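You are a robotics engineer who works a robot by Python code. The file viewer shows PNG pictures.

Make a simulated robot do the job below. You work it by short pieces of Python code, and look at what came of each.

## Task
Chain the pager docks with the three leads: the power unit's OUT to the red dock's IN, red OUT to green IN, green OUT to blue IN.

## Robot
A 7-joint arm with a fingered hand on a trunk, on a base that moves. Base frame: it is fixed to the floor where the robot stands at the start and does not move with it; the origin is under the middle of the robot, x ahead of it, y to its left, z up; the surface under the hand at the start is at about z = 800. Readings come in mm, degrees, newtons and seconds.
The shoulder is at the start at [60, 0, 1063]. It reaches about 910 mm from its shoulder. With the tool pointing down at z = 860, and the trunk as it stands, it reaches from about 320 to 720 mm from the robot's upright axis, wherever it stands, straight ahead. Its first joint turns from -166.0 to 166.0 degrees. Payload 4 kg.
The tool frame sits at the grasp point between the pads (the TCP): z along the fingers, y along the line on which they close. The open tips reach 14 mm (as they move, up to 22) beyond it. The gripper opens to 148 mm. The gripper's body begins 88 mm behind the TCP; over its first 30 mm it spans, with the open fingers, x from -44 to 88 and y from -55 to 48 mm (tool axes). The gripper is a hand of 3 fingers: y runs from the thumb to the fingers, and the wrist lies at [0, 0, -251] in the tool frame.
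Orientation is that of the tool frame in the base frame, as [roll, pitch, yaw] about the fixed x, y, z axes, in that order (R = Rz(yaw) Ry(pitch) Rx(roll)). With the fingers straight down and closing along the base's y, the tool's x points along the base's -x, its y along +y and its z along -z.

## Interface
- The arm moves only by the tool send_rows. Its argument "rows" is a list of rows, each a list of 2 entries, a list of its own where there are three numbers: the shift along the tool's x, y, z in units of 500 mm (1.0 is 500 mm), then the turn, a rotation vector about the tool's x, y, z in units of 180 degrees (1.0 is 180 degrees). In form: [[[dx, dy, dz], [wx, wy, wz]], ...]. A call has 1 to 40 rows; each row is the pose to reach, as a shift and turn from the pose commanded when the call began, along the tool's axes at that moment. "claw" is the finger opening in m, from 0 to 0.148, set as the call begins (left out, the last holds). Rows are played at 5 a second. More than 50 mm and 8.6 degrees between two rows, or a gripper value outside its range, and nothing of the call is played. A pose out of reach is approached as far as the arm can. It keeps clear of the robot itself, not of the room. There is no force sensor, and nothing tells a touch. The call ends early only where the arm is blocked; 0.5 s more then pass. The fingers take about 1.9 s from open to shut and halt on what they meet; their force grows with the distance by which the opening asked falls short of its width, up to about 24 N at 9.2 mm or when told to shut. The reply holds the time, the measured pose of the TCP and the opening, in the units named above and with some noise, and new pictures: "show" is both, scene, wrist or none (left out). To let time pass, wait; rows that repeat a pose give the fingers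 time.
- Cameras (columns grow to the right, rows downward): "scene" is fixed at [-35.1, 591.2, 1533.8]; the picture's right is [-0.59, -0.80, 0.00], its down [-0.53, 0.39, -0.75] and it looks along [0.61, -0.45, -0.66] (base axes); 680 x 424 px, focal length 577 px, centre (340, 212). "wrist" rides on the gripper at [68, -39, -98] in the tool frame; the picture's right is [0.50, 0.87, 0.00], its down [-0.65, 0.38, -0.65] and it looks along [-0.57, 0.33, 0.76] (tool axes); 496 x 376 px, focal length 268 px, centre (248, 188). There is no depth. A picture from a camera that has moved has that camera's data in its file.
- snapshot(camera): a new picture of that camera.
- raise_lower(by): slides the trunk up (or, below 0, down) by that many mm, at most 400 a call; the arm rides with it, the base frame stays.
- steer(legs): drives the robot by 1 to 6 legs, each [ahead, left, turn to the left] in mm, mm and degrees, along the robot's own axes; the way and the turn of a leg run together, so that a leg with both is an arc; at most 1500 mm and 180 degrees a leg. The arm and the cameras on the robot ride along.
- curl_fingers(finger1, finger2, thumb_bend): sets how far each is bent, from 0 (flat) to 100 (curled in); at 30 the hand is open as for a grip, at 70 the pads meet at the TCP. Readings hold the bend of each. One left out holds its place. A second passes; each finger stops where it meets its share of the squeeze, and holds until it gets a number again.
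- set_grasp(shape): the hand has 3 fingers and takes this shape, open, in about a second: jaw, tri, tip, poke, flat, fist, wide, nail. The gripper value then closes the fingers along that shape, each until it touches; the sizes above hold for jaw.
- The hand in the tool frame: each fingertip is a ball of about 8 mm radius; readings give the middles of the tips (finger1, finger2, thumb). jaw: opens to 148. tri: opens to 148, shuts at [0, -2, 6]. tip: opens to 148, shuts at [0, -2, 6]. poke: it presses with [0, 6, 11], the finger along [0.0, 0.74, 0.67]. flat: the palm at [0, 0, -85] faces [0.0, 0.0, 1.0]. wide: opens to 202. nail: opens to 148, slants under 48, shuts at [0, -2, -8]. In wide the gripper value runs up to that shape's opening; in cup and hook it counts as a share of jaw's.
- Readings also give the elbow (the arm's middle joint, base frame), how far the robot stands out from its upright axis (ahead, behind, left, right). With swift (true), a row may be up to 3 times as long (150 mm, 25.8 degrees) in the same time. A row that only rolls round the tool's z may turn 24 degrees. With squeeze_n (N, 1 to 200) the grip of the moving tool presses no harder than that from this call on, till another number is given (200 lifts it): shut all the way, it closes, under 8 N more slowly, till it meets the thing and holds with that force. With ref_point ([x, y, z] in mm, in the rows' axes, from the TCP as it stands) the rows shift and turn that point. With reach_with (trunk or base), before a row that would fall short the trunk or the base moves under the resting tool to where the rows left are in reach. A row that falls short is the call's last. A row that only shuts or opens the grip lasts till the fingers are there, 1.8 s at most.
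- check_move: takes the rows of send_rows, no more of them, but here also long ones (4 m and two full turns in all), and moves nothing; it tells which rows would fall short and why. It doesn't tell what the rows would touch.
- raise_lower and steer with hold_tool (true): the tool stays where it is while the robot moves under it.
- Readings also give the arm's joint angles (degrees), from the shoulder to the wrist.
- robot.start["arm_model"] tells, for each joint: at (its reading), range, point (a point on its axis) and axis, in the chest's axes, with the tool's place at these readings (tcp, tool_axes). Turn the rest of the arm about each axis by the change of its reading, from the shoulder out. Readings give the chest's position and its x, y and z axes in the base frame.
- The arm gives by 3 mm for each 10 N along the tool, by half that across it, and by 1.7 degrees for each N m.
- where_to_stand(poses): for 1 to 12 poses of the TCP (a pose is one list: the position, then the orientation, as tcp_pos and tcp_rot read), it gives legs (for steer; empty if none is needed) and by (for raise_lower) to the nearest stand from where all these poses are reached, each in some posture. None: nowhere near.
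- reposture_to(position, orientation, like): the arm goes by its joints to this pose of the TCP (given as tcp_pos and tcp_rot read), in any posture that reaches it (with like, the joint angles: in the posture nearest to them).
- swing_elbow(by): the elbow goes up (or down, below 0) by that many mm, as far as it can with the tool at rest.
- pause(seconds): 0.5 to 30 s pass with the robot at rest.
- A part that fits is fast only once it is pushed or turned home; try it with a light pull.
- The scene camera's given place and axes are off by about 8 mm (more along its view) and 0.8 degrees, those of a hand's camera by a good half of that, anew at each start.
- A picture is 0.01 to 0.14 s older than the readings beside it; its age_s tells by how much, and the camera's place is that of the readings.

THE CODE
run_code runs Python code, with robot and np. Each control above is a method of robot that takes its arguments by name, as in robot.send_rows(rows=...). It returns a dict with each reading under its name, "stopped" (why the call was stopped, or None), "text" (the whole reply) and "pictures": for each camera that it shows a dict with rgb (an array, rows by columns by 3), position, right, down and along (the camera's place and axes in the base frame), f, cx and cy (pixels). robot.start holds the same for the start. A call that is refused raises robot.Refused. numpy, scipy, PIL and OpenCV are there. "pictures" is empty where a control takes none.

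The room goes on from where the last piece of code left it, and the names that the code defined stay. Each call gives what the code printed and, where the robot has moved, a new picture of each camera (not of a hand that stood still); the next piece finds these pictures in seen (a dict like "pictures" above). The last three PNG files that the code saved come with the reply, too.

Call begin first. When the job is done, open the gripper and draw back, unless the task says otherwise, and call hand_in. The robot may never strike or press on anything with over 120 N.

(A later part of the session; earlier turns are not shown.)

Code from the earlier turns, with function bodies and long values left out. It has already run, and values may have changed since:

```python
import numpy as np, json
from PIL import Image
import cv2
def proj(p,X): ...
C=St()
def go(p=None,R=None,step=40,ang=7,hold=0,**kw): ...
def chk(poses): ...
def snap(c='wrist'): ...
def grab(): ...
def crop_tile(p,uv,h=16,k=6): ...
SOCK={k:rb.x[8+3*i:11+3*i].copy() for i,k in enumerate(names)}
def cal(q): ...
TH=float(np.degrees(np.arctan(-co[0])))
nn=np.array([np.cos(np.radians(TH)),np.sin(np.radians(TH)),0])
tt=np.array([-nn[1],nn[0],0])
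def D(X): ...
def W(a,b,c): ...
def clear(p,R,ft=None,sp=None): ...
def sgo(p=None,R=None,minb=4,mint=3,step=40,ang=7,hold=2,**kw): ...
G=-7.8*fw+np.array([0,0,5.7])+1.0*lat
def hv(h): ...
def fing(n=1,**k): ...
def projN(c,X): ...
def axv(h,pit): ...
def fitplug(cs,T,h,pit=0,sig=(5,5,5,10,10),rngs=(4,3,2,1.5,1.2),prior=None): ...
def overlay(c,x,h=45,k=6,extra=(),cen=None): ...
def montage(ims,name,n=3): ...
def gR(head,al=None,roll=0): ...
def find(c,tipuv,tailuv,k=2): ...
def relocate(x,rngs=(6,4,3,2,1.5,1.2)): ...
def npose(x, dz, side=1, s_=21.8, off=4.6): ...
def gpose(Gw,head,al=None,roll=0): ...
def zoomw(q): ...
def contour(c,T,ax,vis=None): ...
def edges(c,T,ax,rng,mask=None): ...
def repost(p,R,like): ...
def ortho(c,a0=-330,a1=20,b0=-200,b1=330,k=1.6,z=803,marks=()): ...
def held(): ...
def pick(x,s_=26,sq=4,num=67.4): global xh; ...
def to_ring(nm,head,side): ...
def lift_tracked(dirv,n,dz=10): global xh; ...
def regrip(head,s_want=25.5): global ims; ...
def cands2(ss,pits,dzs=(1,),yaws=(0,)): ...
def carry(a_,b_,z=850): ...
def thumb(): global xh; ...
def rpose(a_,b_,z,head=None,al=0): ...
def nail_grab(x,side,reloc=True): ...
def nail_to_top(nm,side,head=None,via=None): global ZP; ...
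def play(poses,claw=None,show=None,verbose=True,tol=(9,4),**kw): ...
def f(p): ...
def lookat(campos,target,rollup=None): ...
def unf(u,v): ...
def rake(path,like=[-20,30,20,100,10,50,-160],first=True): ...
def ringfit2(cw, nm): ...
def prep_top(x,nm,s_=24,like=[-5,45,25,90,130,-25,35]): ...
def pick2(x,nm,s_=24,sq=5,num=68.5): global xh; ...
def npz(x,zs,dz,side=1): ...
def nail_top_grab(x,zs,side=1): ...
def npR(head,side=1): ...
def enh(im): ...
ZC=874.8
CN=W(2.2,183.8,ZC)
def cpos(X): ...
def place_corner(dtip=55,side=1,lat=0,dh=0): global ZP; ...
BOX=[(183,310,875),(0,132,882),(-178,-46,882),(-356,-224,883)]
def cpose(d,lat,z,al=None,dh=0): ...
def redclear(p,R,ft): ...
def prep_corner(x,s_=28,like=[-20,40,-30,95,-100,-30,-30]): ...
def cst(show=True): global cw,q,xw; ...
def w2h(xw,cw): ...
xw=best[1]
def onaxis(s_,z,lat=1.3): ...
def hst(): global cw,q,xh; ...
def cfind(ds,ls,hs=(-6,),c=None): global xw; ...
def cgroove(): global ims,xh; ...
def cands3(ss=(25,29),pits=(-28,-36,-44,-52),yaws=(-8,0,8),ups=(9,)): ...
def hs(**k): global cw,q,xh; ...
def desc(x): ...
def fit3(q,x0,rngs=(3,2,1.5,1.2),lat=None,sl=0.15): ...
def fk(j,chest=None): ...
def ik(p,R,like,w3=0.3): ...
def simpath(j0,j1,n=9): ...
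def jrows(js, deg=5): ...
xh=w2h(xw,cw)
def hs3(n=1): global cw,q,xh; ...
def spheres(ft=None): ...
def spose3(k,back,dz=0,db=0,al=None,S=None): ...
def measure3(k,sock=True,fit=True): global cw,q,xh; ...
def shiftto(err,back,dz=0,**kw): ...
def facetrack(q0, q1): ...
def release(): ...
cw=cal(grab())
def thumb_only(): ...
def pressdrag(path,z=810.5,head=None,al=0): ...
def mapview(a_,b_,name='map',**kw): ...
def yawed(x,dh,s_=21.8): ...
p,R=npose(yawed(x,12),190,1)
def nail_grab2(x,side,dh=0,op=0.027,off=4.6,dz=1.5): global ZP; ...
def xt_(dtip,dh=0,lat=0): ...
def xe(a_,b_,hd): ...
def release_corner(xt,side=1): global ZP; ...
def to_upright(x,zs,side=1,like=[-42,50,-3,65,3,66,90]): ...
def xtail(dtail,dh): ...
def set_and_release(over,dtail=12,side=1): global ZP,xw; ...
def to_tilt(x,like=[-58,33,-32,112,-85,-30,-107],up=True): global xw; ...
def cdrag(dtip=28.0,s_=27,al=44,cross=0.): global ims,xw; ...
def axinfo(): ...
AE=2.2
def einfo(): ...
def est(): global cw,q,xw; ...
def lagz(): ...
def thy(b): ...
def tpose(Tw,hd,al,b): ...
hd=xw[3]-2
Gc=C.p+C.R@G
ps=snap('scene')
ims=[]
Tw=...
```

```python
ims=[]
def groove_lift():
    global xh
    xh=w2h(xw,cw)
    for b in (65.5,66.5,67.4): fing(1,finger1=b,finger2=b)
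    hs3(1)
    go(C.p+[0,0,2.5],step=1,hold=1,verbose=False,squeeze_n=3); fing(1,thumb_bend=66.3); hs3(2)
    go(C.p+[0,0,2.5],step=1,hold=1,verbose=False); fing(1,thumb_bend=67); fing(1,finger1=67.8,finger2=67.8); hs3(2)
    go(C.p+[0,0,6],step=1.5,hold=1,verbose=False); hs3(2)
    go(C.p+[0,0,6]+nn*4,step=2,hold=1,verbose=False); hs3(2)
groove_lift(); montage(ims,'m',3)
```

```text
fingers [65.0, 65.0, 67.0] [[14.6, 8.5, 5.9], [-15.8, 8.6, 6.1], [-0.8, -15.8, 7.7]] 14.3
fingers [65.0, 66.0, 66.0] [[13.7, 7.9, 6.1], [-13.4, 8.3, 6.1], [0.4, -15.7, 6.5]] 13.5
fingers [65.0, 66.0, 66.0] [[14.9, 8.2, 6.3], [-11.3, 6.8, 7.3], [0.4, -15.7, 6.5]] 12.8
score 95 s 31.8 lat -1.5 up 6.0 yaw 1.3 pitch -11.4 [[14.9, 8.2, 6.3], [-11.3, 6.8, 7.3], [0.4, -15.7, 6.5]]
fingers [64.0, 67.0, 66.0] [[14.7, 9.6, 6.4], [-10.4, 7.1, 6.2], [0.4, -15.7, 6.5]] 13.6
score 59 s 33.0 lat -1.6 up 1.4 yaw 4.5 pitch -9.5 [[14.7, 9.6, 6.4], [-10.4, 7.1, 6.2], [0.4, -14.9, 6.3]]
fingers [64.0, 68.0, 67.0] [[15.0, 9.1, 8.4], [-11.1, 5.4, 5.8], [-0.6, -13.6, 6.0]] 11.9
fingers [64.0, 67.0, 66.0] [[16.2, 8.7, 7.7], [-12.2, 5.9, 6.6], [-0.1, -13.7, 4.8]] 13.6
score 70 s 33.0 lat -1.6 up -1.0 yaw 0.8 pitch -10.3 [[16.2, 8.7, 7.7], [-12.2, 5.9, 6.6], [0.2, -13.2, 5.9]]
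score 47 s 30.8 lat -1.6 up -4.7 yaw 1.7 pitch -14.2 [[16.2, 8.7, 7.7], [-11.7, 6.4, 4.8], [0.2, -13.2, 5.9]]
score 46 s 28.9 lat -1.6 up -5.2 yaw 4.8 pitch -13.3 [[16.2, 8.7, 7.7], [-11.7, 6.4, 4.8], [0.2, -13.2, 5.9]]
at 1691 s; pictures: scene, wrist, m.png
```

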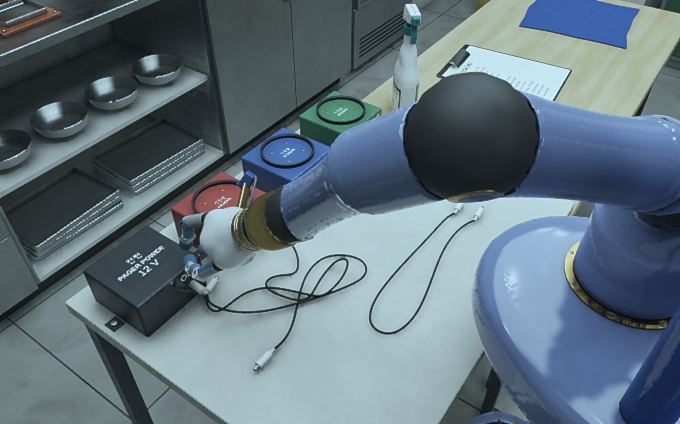

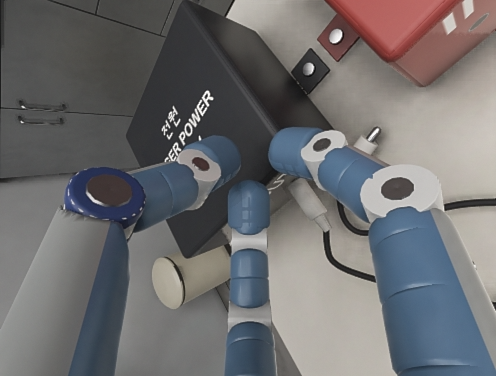

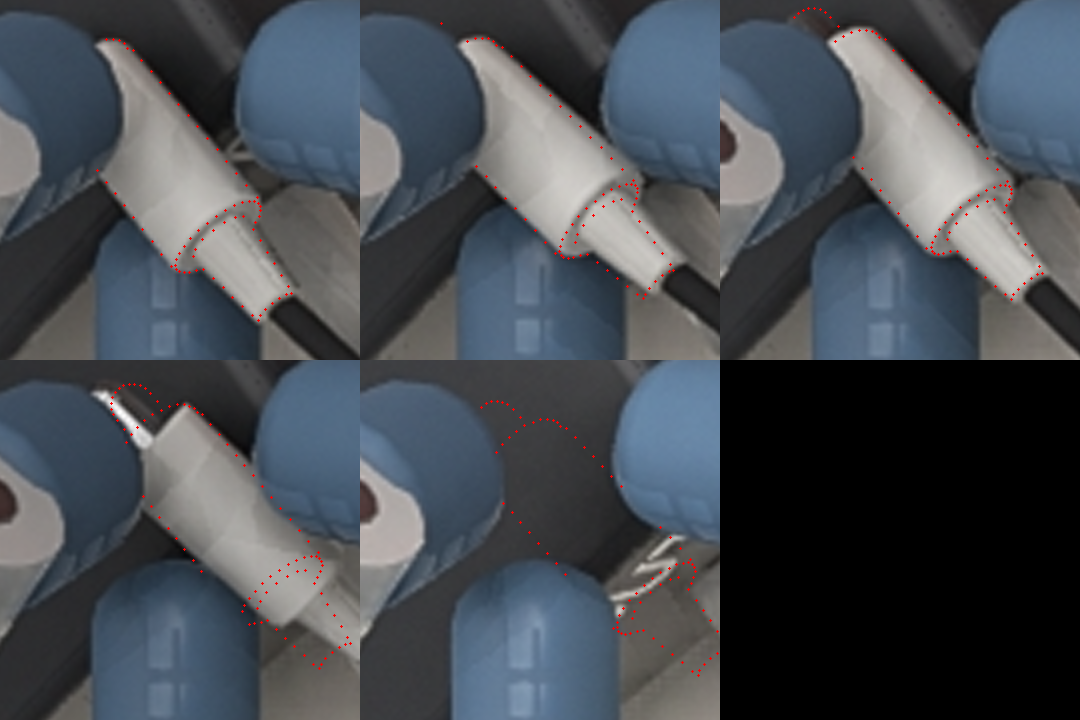

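```python
sgo(C.p+[0,0,45],verbose=False,hold=0,minb=-5); sgo(C.p-nn*50-tt*40+[0,0,45],verbose=False,hold=0)
go(claw=0.1,squeeze_n=200,hold=3,verbose=False)
repost(W(-100,135,975),gR(TH,0),[-28,35,13,100,-22,45,-142]); thumb_only()
sgo(W(-60,125,940),step=20,verbose=False)
c=cal(grab()); Image.fromarray(ortho(c,a0=-149,a1=60,b0=51,b1=279,k=4,z=804)).save('map.png')
ps=snap('scene'); Image.fromarray(crop_tile(ps,np.round(proj(ps,W(-20,170,820))),50,7)).save('s.png')
```

```text
t 1696.8 tcp [524.6, 317.1, 975.8] [-179.9, 0.1, -71.5] err [-0.11 -1.7   0.8 ] [ 0.13 -0.06 -0.08] gap 99.6 bend [43.0, 43.0, 44.0]
[-25.1, 36.4, 20.6, 94.5, -15.5, 51.8, -147.0] [344.4, 109.6, 1395.9] None
fingers [0.0, 0.0, 24.0] [[98.1, 56.7, -14.0], [-97.8, 56.2, -14.8], [0.4, -76.4, 5.1]] 150.6
at 1703 s; pictures: scene, wrist, map.png, s.png
```

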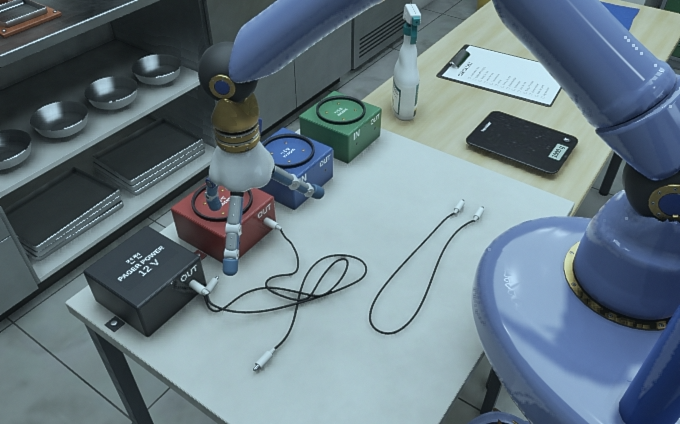

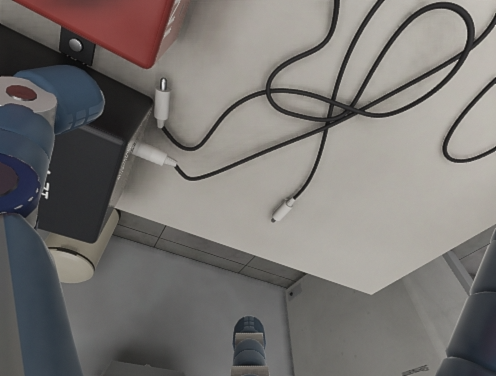

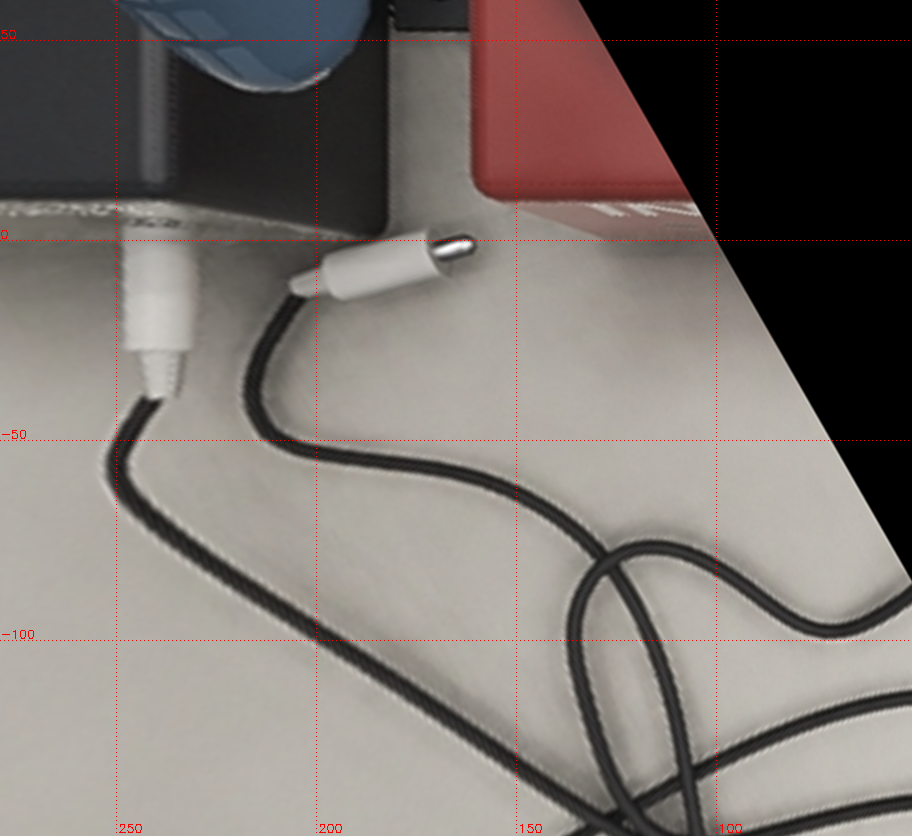

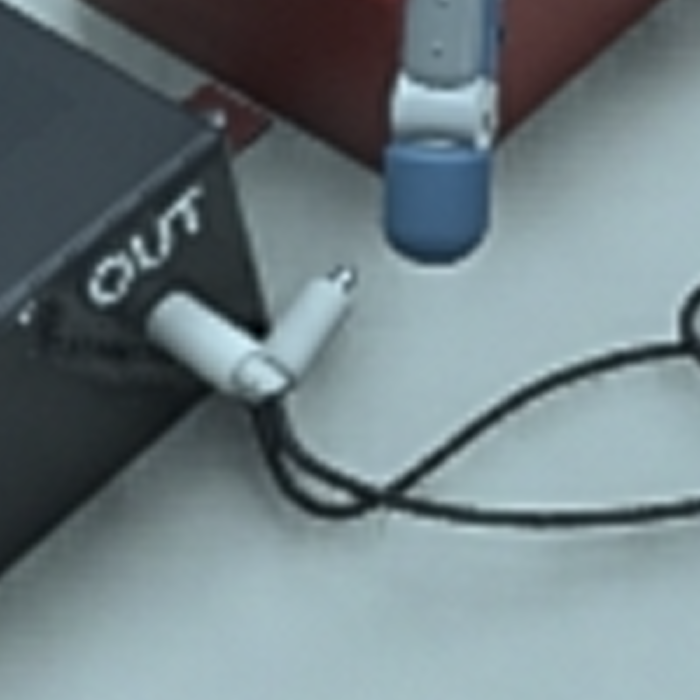

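```python
im0=pressdrag([(-56,180),(-85,166),(-113,152)],z=810)
sgo(W(-90,125,940),step=20,verbose=False)
c=cal(grab()); Image.fromarray(ortho(c,a0=-199,a1=20,b0=1,b1=279,k=3,z=804)).save('map.png')
```

```text
tip [-56.19 181.14 831.  ]
clear (np.float64(47.1), 'f270-box0') (np.float64(1.0), 'f270')
t 1708.2 tcp [487.0, 352.5, 815.1] [-179.8, 0.1, -71.4] err [ 1.4 -0.1 -0.2] [ 0.16 -0.16  0.02] gap 148.4 bend [0.0, 0.0, 31.0]
[-34.3, 53.7, 15.6, 96.0, -23.4, 33.4, -135.0] [-0.5, -70.3, 5.3]
t 1713.7 tcp [439.8, 308.1, 816.5] [-179.8, -0.1, -71.4] err [0.76 0.59 1.  ] [-0.03 -0.22  0.02] gap 149.5 bend [0.0, 0.0, 31.0]
at 1718 s; pictures: scene, wrist, map.png
```

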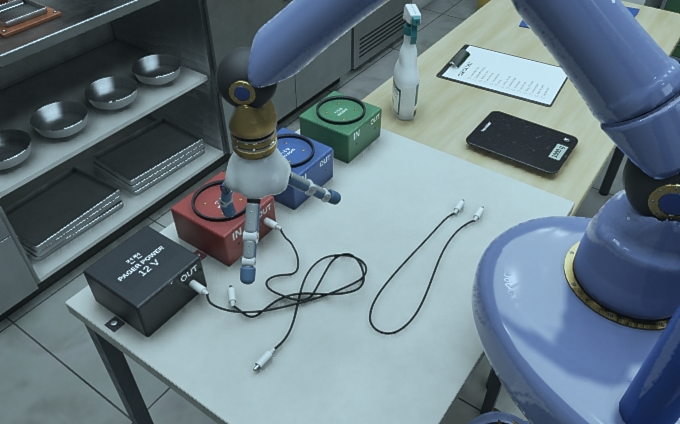

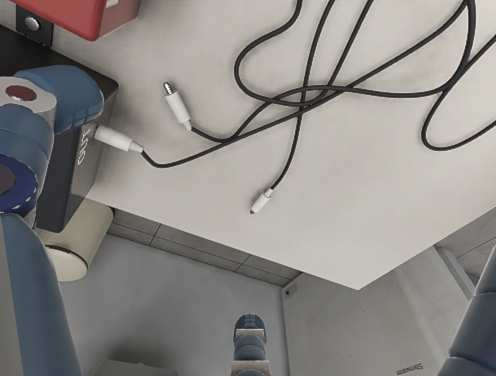

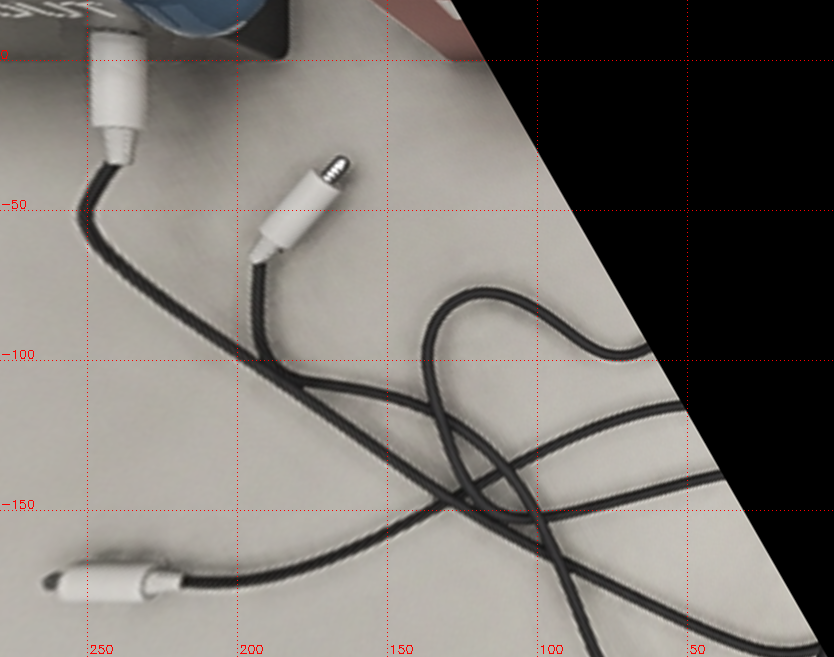

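```python
im0=pressdrag([(-82,193),(-106,174)],z=810)
sgo(W(-95,125,940),step=20,verbose=False)
c=cal(grab()); Image.fromarray(ortho(c,a0=-199,a1=20,b0=1,b1=279,k=3,z=804)).save('map.png')
```

```text
tip [-81.51 193.51 830.77]
clear (np.float64(73.0), 'f270-box0') (np.float64(1.0), 'f270')
t 1723.7 tcp [455.8, 356.4, 815.1] [-179.5, 0.0, -71.5] err [-0.45 -0.36  0.  ] [ 0.16 -0.47 -0.08] gap 149.2 bend [0.0, 0.0, 31.0]
[-38.3, 51.8, 14.1, 100.3, -22.7, 30.3, -131.6] [-0.2, -70.8, 5.1]
t 1726.7 tcp [439.7, 330.2, 817.0] [-179.7, 0.0, -71.4] err [ 0.15 -0.9   1.9 ] [ 0.1  -0.28  0.02] gap 149.9 bend [0.0, 0.0, 31.0]
at 1731 s; pictures: scene, wrist, map.png
```

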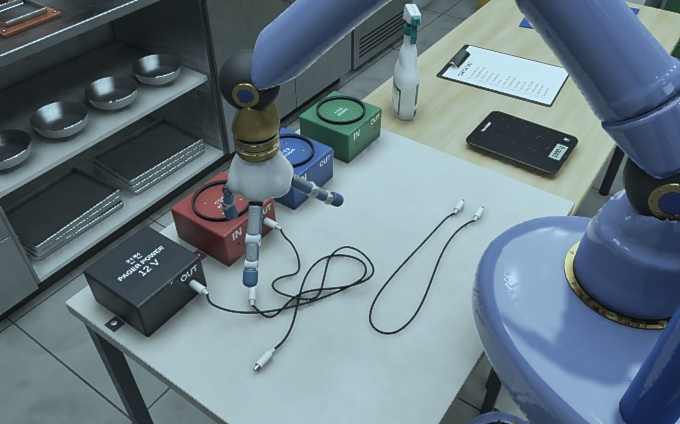

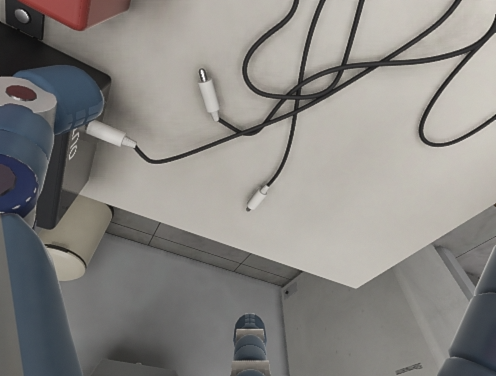

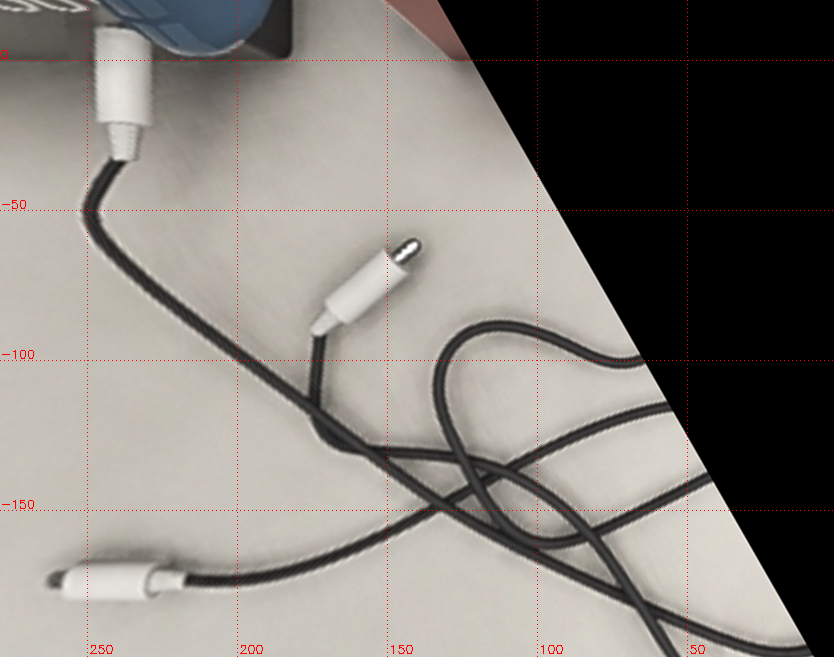

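```python
ZP=806.; x=find(c,(201,68),(218,121),k=1)
ftn=[[32,18.5,-8],[-32,18.5,-8],[0,-37,-8]]
print([clear(*npose(x,dz,-1),ftn)[0] for dz in (1.5,20,40)])
sgo(C.p-nn*30+[0,0,50],step=25,verbose=False); robot.set_grasp(shape='nail'); go(claw=0.027,hold=5,verbose=False)
r=sgo(*npose(x,170,-1),step=25,ang=7); print(r['joint angles'])
ims,ok=nail_grab2(x,-1); print(ok)
def xedge(se,b_,relh): 
    h=TH+relh; return np.array([*(W(AE,b_,ZC+6)+hv(h)*se),h,0])
def place_edge(side,se=43,b_=200,relh=3):
    global ZP
    sgo([C.p[0],C.p[1],905],step=12,hold=0,verbose=False,minb=0)
    r=sgo(W(-40,b_-15,915),npR(TH+relh,side),step=14,ang=6,hold=0,verbose=False)
    r=sgo(*npz(xedge(se+22,b_,relh),ZC,30,side),step=10,hold=1); print(r['joint angles'],r['finger_gap'])
    if r['finger_gap']<9: print('LOST'); return [],None
    xt=xedge(se,b_,relh); go(*npz(xt,ZC,8,side),step=6,verbose=False); go(*npz(xt,ZC,2,side),step=3,hold=1,verbose=False); ims=[zoomw(grab())]
    go(claw=0.020,squeeze_n=200,hold=4,verbose=False); ims.append(zoomw(grab())); go(claw=0.026,hold=4,verbose=False); ims.append(zoomw(grab()))
    return ims,xt
if ok:
    i2,xt=place_edge(-1); ims+=i2
montage(ims,'m',3)
```

```text
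[561.46 334.99 805.99 -30.26   0.01] [-60.01 138.64 805.99] 0.64
[(np.float64(5.6), 'f150-box1'), (np.float64(5.6), 'f150-box1'), (np.float64(5.6), 'f150-box1')]
clear (np.float64(91.4), 'f150-box1') (np.float64(167.0), 'f30')
t 1741.3 tcp [544.6, 351.7, 970.3] [180.0, -0.1, 149.3] err [-0.34  1.75  0.3 ] [ 0.05  0.09 -0.44] gap 26.0 bend [68.0, 68.0, 56.0]
[-47.6, 41.2, -9.7, 84.5, 7.9, 55.0, -23.7]
plug [562.34 337.1  806.02 -30.19   0.01] {'rear': 0.45, 'front': 0.63, 'end': 0.46, 'side': 0.43, 'root': 0.36, 'cone': 0.41, 'tip': 0.34, 'pin': 0.95}
clear (np.float64(10.9), 'f150-box1') (np.float64(-1.5), 'f30')
t 1746.8 tcp [545.1, 351.4, 802.1] [179.9, -0.1, 149.5] err [-0.28  0.41  0.6 ] [ 0.14  0.04 -0.28] gap 26.6 bend [68.0, 68.0, 56.0]
[[12.4, 7.8, -7.8], [-10.3, 7.2, -9.1], [0.0, -15.6, -7.8]]
[[11.6, 8.3, -8.6], [-9.2, 8.9, -8.9], [0.0, -15.6, -7.8]] 13.0
True
clear (np.float64(26.8), 'f150-box0') (np.float64(101.8), 'f150')
t 1756.9 tcp [639.2, 433.0, 906.0] [180.0, -0.2, -158.7] err [-0.16 -0.14  1.2 ] [-0.07  0.19 -0.28] gap 12.8 bend [73.0, 73.0, 59.0]
[-40.3, 75.5, 3.2, 28.1, -3.2, 76.5, -69.4] 12.8
at 1763 s; pictures: scene, wrist, m.png
```

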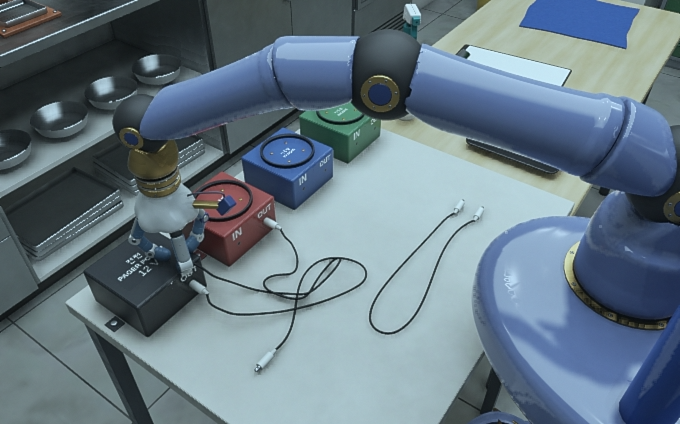

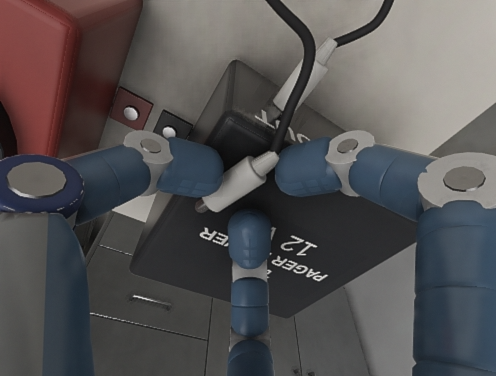

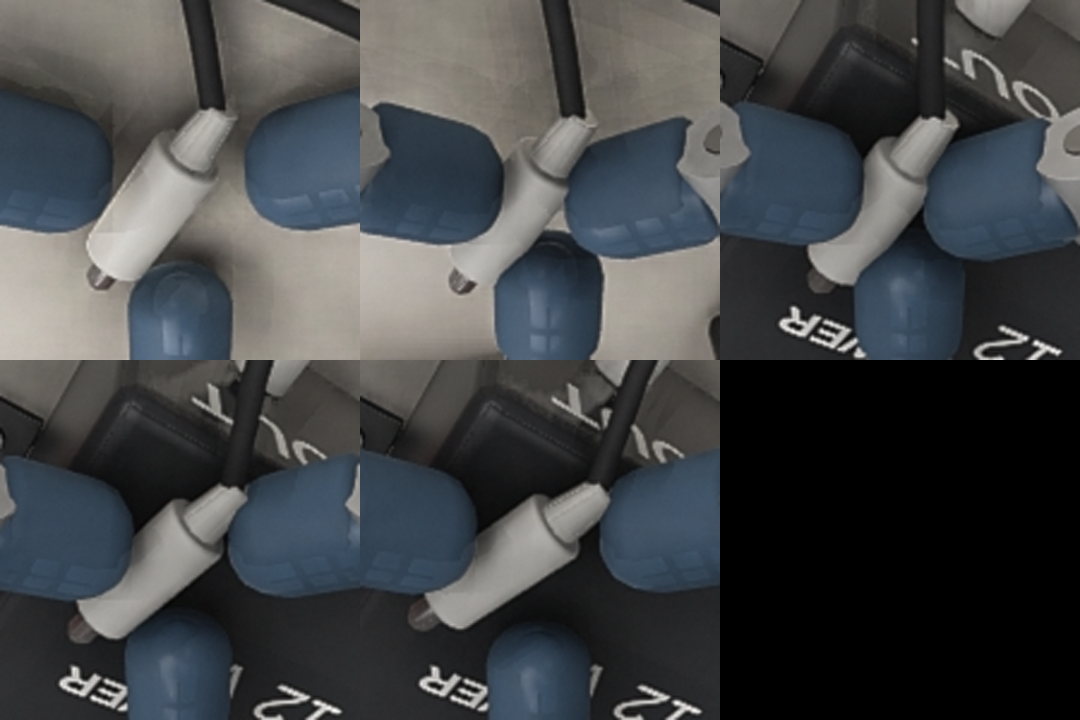

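```python
names=[n for n,v in globals().items() if callable(v) and getattr(v,'__module__',None) in (None,'__main__',globals().get('__name__')) and hasattr(v,'__code__')]
from PIL import Image
q=grab(); s_=snap('scene')
Image.fromarray(cv2.resize(q['rgb'],None,fx=2,fy=2,interpolation=cv2.INTER_CUBIC)).save('w.png')
Image.fromarray(cv2.resize(s_['rgb'],None,fx=2,fy=2,interpolation=cv2.INTER_CUBIC)).save('s.png')
print(q['r']['text'] if 'text' in q['r'] else q['r'])
```

```text
t: 1763.7
tcp_pos: [618.9, 426.2, 876.4]
tcp_rot: [180.0, -0.1, -158.6]
finger_gap: 23.8
shape: nail
bend: [68.0, 68.0, 56.0]
fingertips: [[18.4, 10.4, -8.2], [-18.1, 11.1, -7.8], [-0.4, -21.1, -8.4]]
joint angles: [-40.6, 69.8, 3.3, 44.9, -3.3, 65.4, -68.2]
elbow: [389.0, 215.6, 1229.7]
joints allow a turn about the tool's z of: [260.0, -110.0]
trunk travel left (down, up): [-583.0, 7.0]
robot x, y, heading: [84.6, 1.0, 0.2]
stands out: [589.0, 323.0, 489.0, 261.0]
chest position: [84.0, 0.7, 1146.6]
chest axes: [[1.0, 0.0, -0.0001], [0.0, 1.0, -0.0002], [0.0001, 0.0002, 1.0]]
at 1764 s; pictures: scene, wrist, w.png, s.png
```

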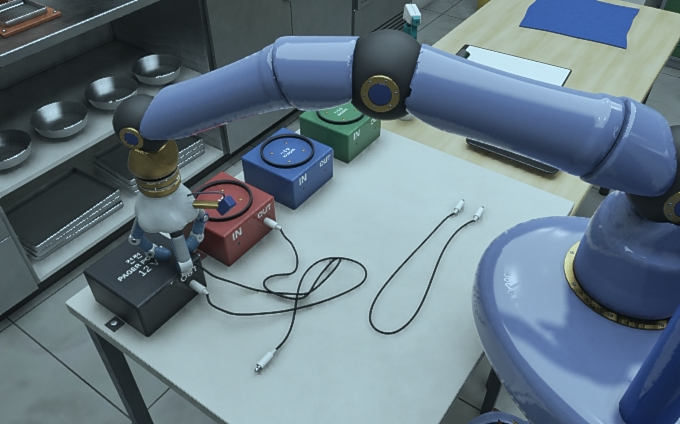

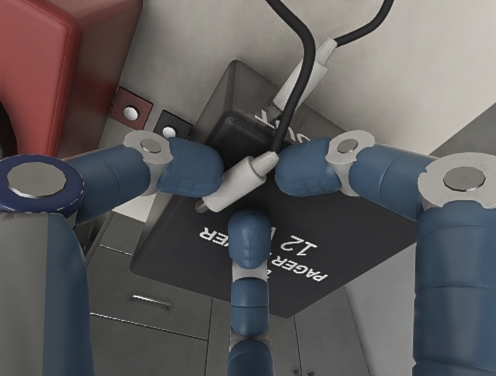

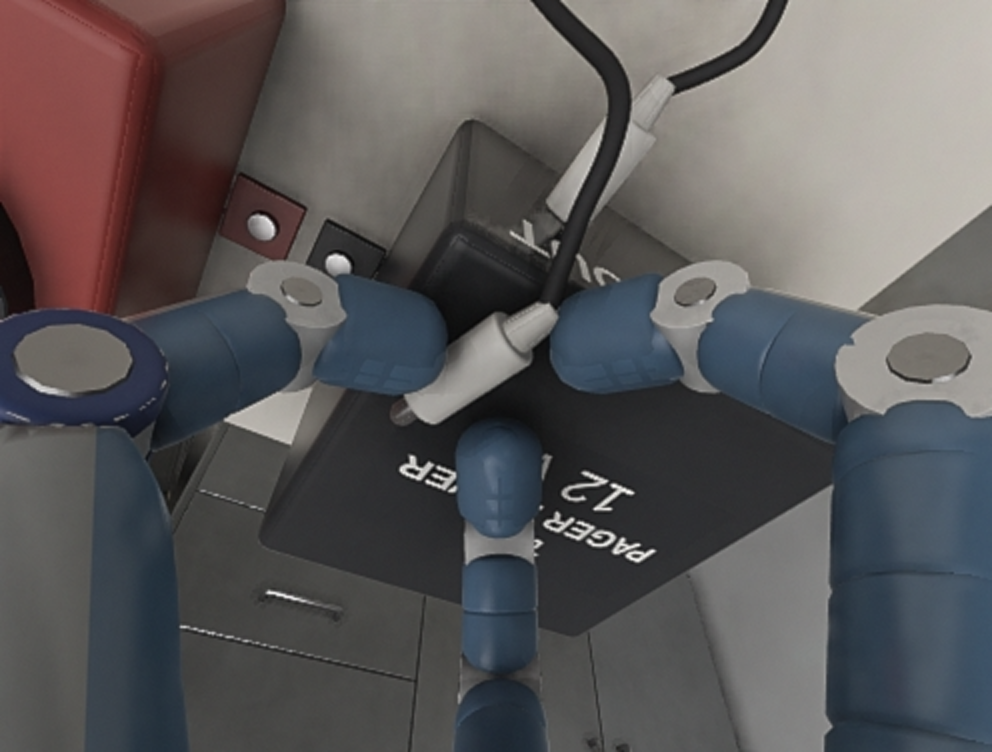

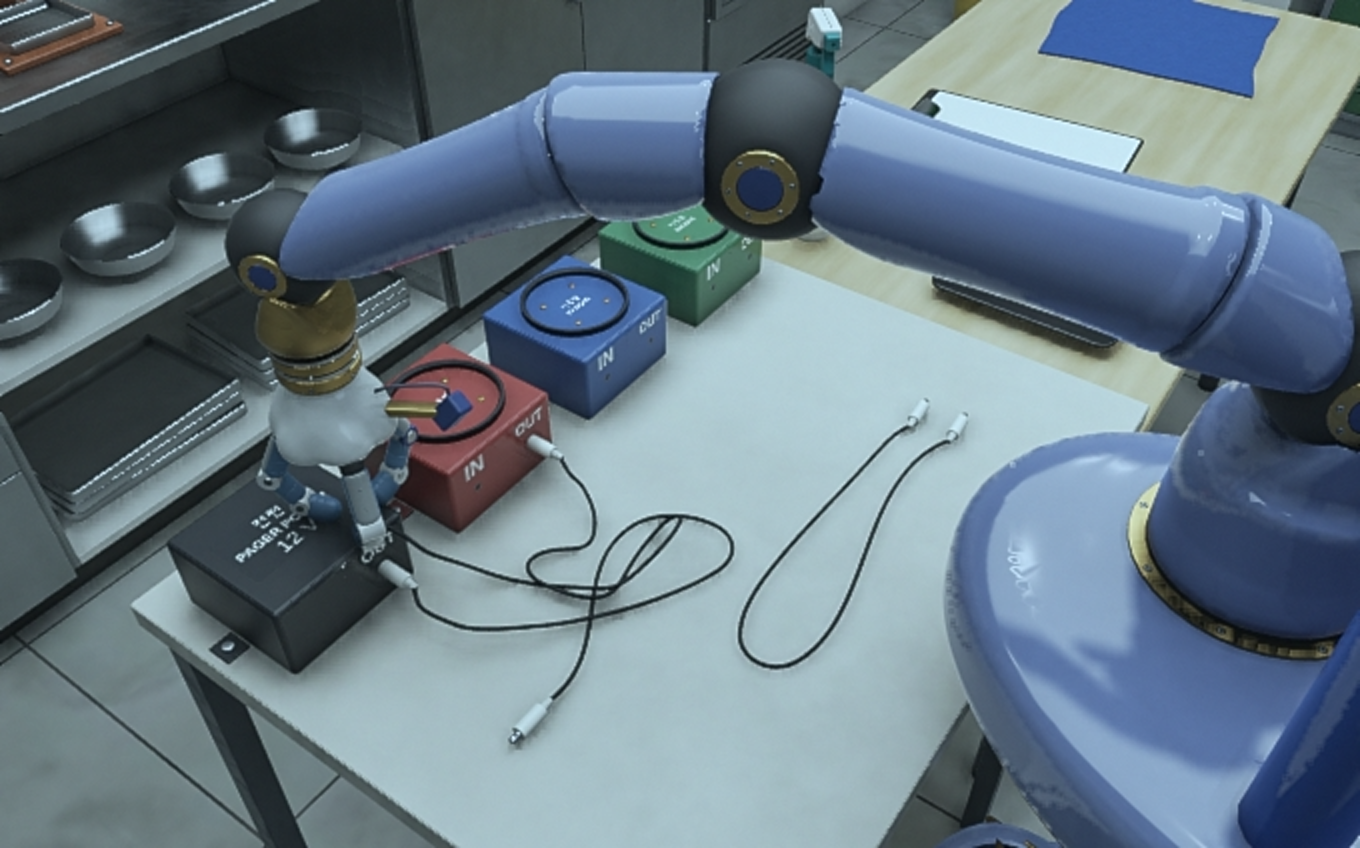

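```python
import time,datetime; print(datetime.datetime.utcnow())
r=go(claw=0.0,squeeze_n=5,hold=6,verbose=False); print(r['fingertips'],r['finger_gap']); ims=[zoomw(grab())]
r=go(C.p+[0,0,12],step=4,hold=1,verbose=False); print(r['fingertips'],r['finger_gap']); ims.append(zoomw(grab()))
montage(ims,'m',2); print(BOX, D(SOCK['pO']))
p,R=npz(xedge(43,255,0),ZC,12,-1); print(chk(p,R))
```

```text
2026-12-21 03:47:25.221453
[[11.6, 7.7, -9.9], [-11.6, 7.1, -8.8], [0.1, -13.7, -8.7]] 13.2
[[11.5, 7.0, -7.2], [-11.6, 7.1, -8.8], [-0.2, -16.7, -8.2]] 12.8
[(183, 310, 875), (0, 132, 882), (-178, -46, 882), (-356, -224, 883)] [ -0.48 212.49 837.45]
Traceback (most recent call last):
  File "code204", line 5, in <module>
    p,R=npz(xedge(43,255,0),ZC,12,-1); print(chk(p,R))
                                             ~~~^^^^^
TypeError: chk() takes 1 positional argument but 2 were given
at 1767 s; pictures: scene, wrist, m.png
```

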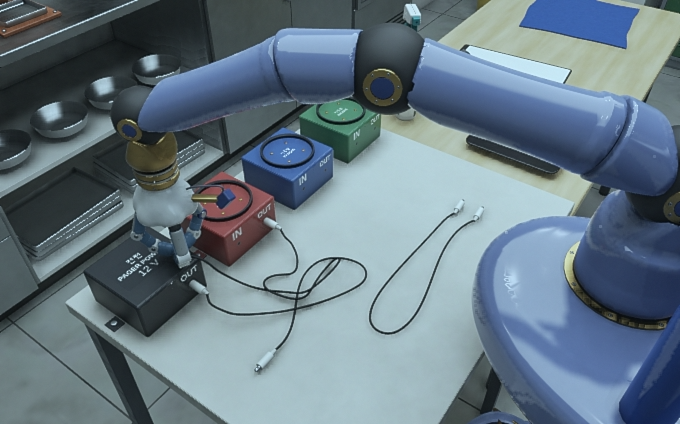

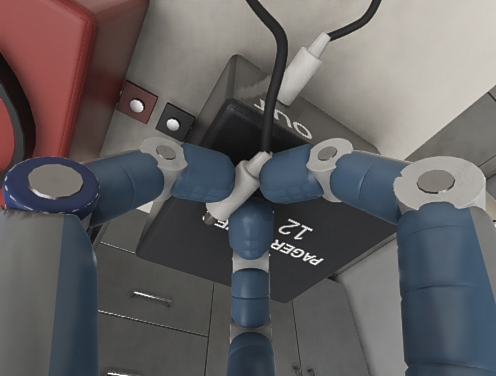

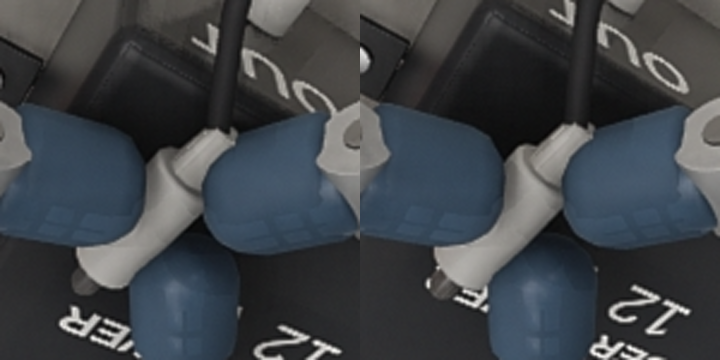

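```python
p,R=npz(xedge(43,255,3),ZC,14,-1); r=sgo(p,R,step=8,hold=2); print(r['joint angles'],r['finger_gap']); ims=[zoomw(grab())]
xt=xedge(43,255,3); go(*npz(xt,ZC,7,-1),step=4,verbose=False); go(*npz(xt,ZC,2,-1),step=3,hold=1,verbose=False); ims.append(zoomw(grab()))
go(claw=0.020,squeeze_n=200,hold=4,verbose=False); ims.append(zoomw(grab())); go(claw=0.024,hold=4,verbose=False); ims.append(zoomw(grab()))
montage(ims,'m',4)
```

```text
clear (np.float64(10.8), 'f150-box0') (np.float64(85.8), 'f150')
t 1768.9 tcp [600.5, 477.8, 889.0] [180.0, -0.1, -158.6] err [-0.87  0.62  0.2 ] [-0.04  0.09 -0.18] gap 12.9 bend [72.0, 73.0, 59.0]
[-45.6, 79.0, 3.5, 23.9, -3.5, 77.2, -64.3] 12.9
at 1775 s; pictures: scene, wrist, m.png
```

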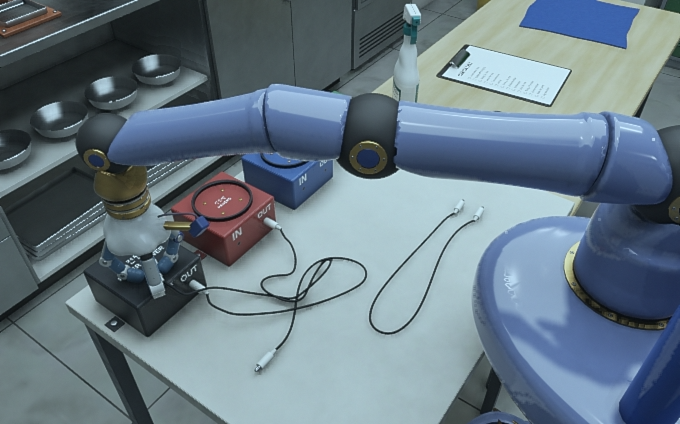

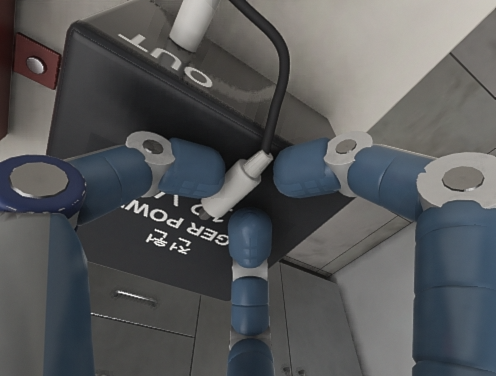

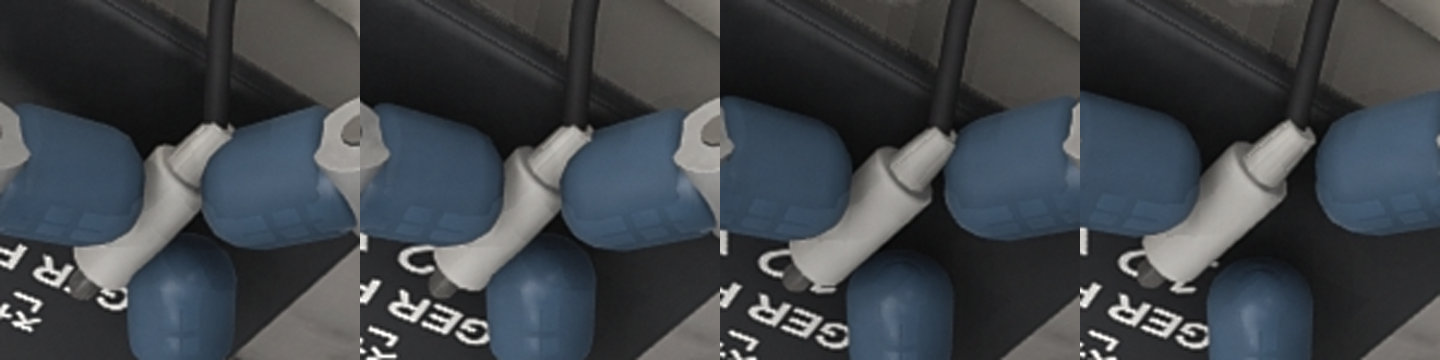

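```python
go(claw=0.029,hold=4,verbose=False); ims=[zoomw(grab())]
go(C.p+[0,0,22],step=5,hold=1,verbose=False); ims.append(zoomw(grab()))
ZP=ZC+6
try: x,c=relocate(yawed(xt,-8))
finally: ZP=806.
xw=x.copy(); print(einfo()); ims.append(cv2.resize(overlay(c,x),(360,360))); montage(ims,'m',3)
```

```text
plug [623.98 480.34 880.79  15.05  -0.01] {'rear': 0.46, 'front': 0.65, 'end': 0.24, 'side': 0.41, 'root': 0.13, 'cone': 0.08, 'tip': 0.72, 'pin': 1.01}
(np.float64(43.45159995653634), np.float64(256.49696072684856), np.float64(-3.533580648041326))
at 1778 s; pictures: scene, wrist, m.png
```

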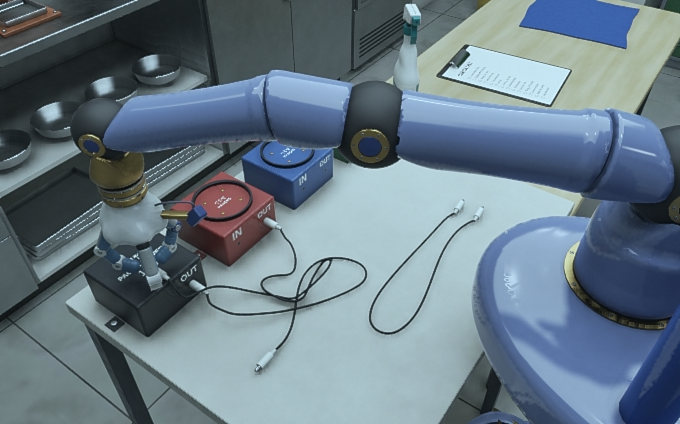

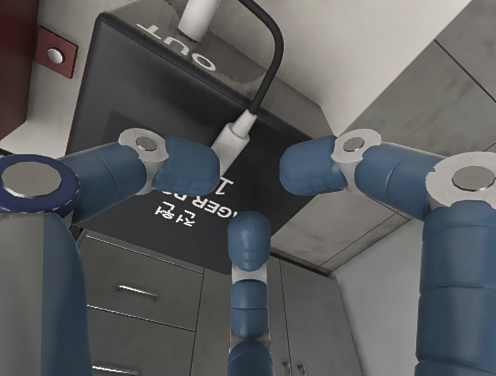

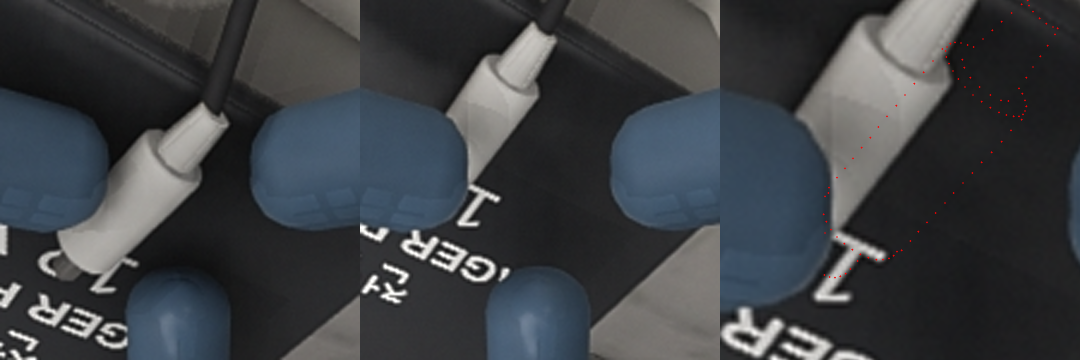

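```python
def efind(ses,bs,hs=(0,),c=None):
    global xw
    c=c or cal(grab()); best=None
    for d_ in ses:
        for l_ in bs:
            for h_ in hs:
                x0=xedge(d_,l_,h_); y,e=fitplug([c],x0[:3],x0[3],0,sig=(4,4,.1,10,.1),rngs=(4,3,2,1.5,1.2))
                tgt,n2,w,vis,L=edges(c,y[:3],axv(*y[3:]),1.2); res=((projN(c,contour(c,y[:3],axv(*y[3:]),vis)[0])-tgt)*n2).sum(1); sc=(w*np.exp(-res**2/0.5)*((L=='rear')*2+1)).sum()
                if best is None or sc>best[0]: best=(sc,y)
    xw=best[1]; print('score',round(best[0]),np.round(einfo(),1)); return c
c=efind((40,44),(243,248),(-6,2)); ims=[cv2.resize(overlay(c,xw),(420,420))]
def to_tilt_e(x,like=[-58,33,-32,112,-85,-30,-107],up=True,al=30):
    global xw
    hd=TH+np.clip(x[3]-TH,-10,10); Tw=x[:3]-hv(x[3])*12.5; Tw[2]=ZC
    if up: sgo(C.p+[0,0,35]-nn*20,verbose=False,hold=0,minb=0); sgo(C.p-nn*60+[0,0,45]-tt*20,verbose=False,hold=0)
    robot.set_grasp(shape='jaw'); go(claw=0.021,hold=3,verbose=False,squeeze_n=200)
    repost(*tpose(Tw-nn*50+[0,0,125],hd,al+10,69),like)
    fing(2,thumb_bend=55,finger1=63.3,finger2=63.3)
    sgo(*tpose(Tw+[0,0,65],hd,al,69),verbose=False,hold=0); r=sgo(*tpose(Tw+[0,0,27],hd,al,69),minb=-2,step=12); print(r['joint angles'],r['elbow'])
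    xw=x.copy(); e_=einfo(); b_=e_[1]-e_[0]*np.sin(np.radians(e_[2])); c=efind((e_[0]-3,e_[0]+2),(b_-4,b_,b_+4),(e_[2]-5,e_[2]+5))
    return overlay(c,xw,h=70,k=3)
ims.append(to_tilt_e(xw.copy())); montage(ims,'m',2)
```

```text
score 74 [ 44.9 248.7  -0.6]
t 1786.1 tcp [557.3, 450.0, 996.6] [-140.0, 0.2, -72.2] err [-0.48 -0.12 -1.22] [ 0.19  0.06 -0.19] gap 21.7 bend [65.0, 65.0, 64.0]
[-72.4, 37.7, -20.7, 100.3, -46.4, 17.6, -97.0] [226.1, 216.5, 1391.5] None
fingers [63.0, 63.0, 55.0] [[18.2, 9.7, 5.3], [-17.9, 10.0, 6.0], [-0.1, -35.7, 5.7]] 34.6
clear (np.float64(7.6), 'f150-box0') (np.float64(82.6), 'f150')
t 1790.0 tcp [604.7, 464.9, 901.7] [-150.0, 0.1, -71.8] err [-0.31 -1.1  -0.12] [0.1  0.03 0.21] gap 34.6 bend [63.0, 63.0, 55.0]
[-53.5, 53.0, -3.6, 82.0, -35.0, 23.4, -116.4] [317.6, 232.2, 1323.1]
score 98 [ 44.7 247.6  -1.1]
at 1790 s; pictures: scene, wrist, m.png
```

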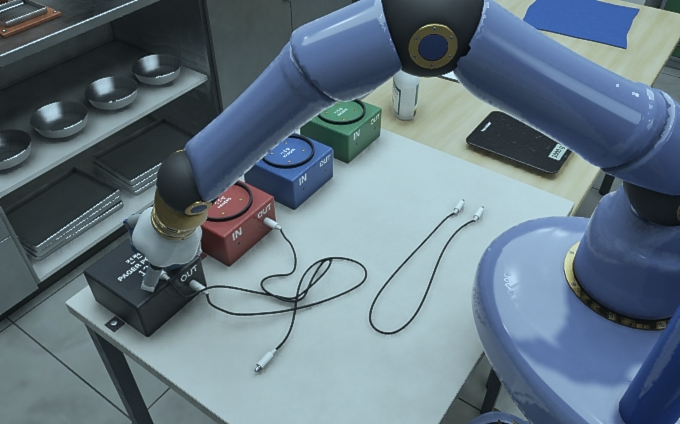

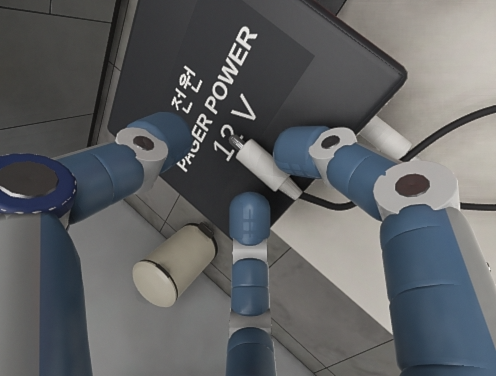

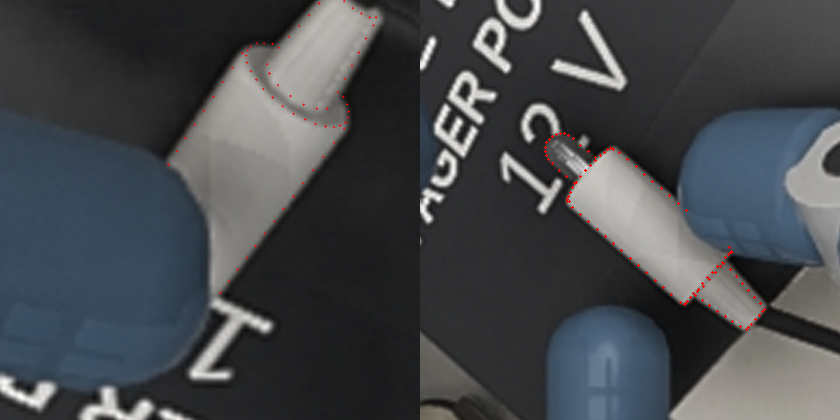

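```python
ims=[]; hd=TH+np.clip(xw[3]-TH,-6,6); al=26
fing(2,finger1=63.5,finger2=63.5,thumb_bend=55)
go(*tpose(onaxis(12.5,27,.6),hd,al,69),step=4,hold=1,verbose=False,squeeze_n=4); fing(2,thumb_bend=69); est()
go(*tpose(onaxis(12.5,21.5,.6),hd,al,69),step=2,hold=2,verbose=False); est(); print(lagz())
Tt=cw['tp']+cw['tR']@np.array(q['r']['fingertips'][2]); d=Tt-xw[:3]; print('thumb s,lat,z',-d@hv(xw[3]),d@hv(xw[3]+90),Tt[2]-ZC)
montage(ims,'m',2)
```

```text
fingers [63.0, 63.0, 55.0] [[18.2, 9.7, 5.3], [-17.9, 10.0, 6.0], [-0.1, -35.7, 5.7]] 34.6
fingers [63.0, 63.0, 67.0] [[18.2, 9.7, 5.3], [-17.9, 10.0, 6.0], [-0.1, -17.5, 8.6]] 18.0
sc 68 edge at s 45.4 tip b 246.6 head -1.0 | G [ 16.2 249.   20.5] s 29.3 lat 1.9 cmdz 19.3 [[18.2, 9.7, 5.3], [-17.9, 10.0, 6.0], [0.4, -11.6, 7.3]]
sc 73 edge at s 44.2 tip b 247.4 head -1.2 | G [ 16.8 248.3  14.2] s 27.4 lat 0.4 cmdz 13.8 [[18.2, 9.7, 5.3], [-17.9, 10.0, 6.0], [-0.1, -10.1, 6.4]]
(np.float64(0.4358776183447617), [-0.1, -10.1, 6.4])
thumb s,lat,z 10.984249964587404 0.4739860082198263 21.408730930553475
at 1798 s; pictures: scene, wrist, m.png
```

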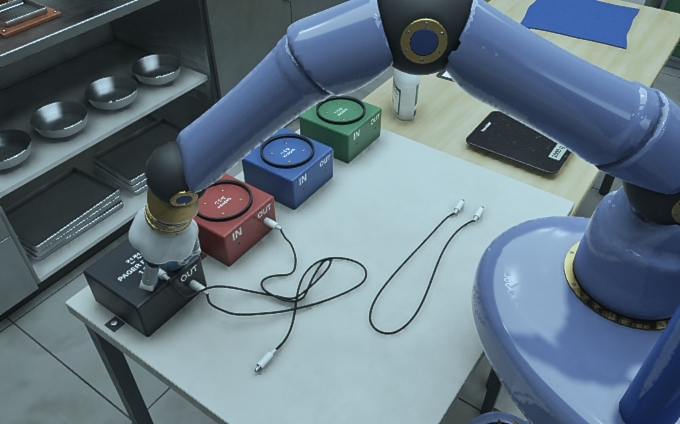

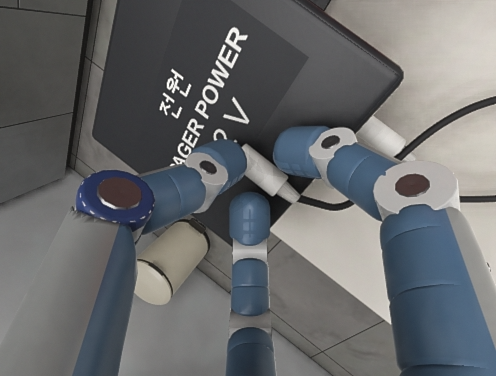

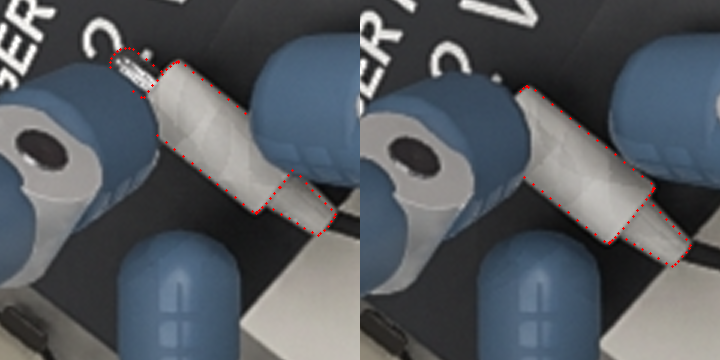

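```python
def thinfo():
    Tt=cw['tp']+cw['tR']@np.array(q['r']['fingertips'][2]); d=Tt-xw[:3]; v=np.array([-d@hv(xw[3]),d@hv(xw[3]+90),Tt[2]-ZC]); print('   thumb s,lat,z',np.round(v,1),'thumb a-AE %.1f'%(D(Tt)[0]-AE)); return v
ims=[]
Tw=onaxis(12.9,21.5,.3); go(*tpose(Tw,hd,al,69),step=1,hold=1,verbose=False)
Tw[2]=ZC+16.8; go(*tpose(Tw,hd,al,69),step=1.2,hold=2,verbose=False); est(); v=thinfo()
for i in range(2):
    mv=-hv(hd)*7; Tw=Tw+mv; go(*tpose(Tw,hd,al,69),step=1.5,hold=1,verbose=False); xw[:3]+=mv*.9; est(); v=thinfo()
    if abs(v[1])>2.5 or v[0]>17: break
montage(ims,'m',3)
```

```text
sc 76 edge at s 44.6 tip b 246.9 head -0.5 | G [ 14.9 248.9  11.1] s 29.8 lat 1.8 cmdz 9.1 [[18.2, 9.7, 5.3], [-18.4, 10.4, 6.4], [-0.1, -10.1, 6.4]]
   thumb s,lat,z [13.4  1.7 18.4] thumb a-AE 31.3
sc 80 edge at s 39.8 tip b 246.9 head -0.7 | G [  7.8 249.2  11.1] s 32.0 lat 2.0 cmdz 9.1 [[18.2, 9.7, 5.3], [-17.4, 9.9, 6.0], [-0.2, -10.9, 7.3]]
   thumb s,lat,z [14.5  2.  17.9] thumb a-AE 25.3
sc 79 edge at s 31.8 tip b 247.3 head 0.5 | G [  0.8 249.3  11.3] s 31.0 lat 2.2 cmdz 9.1 [[18.2, 9.7, 5.3], [-17.4, 9.9, 6.0], [-0.3, -10.2, 7.6]]
   thumb s,lat,z [14.   2.  17.5] thumb a-AE 17.8
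at 1804 s; pictures: scene, wrist, m.png
```

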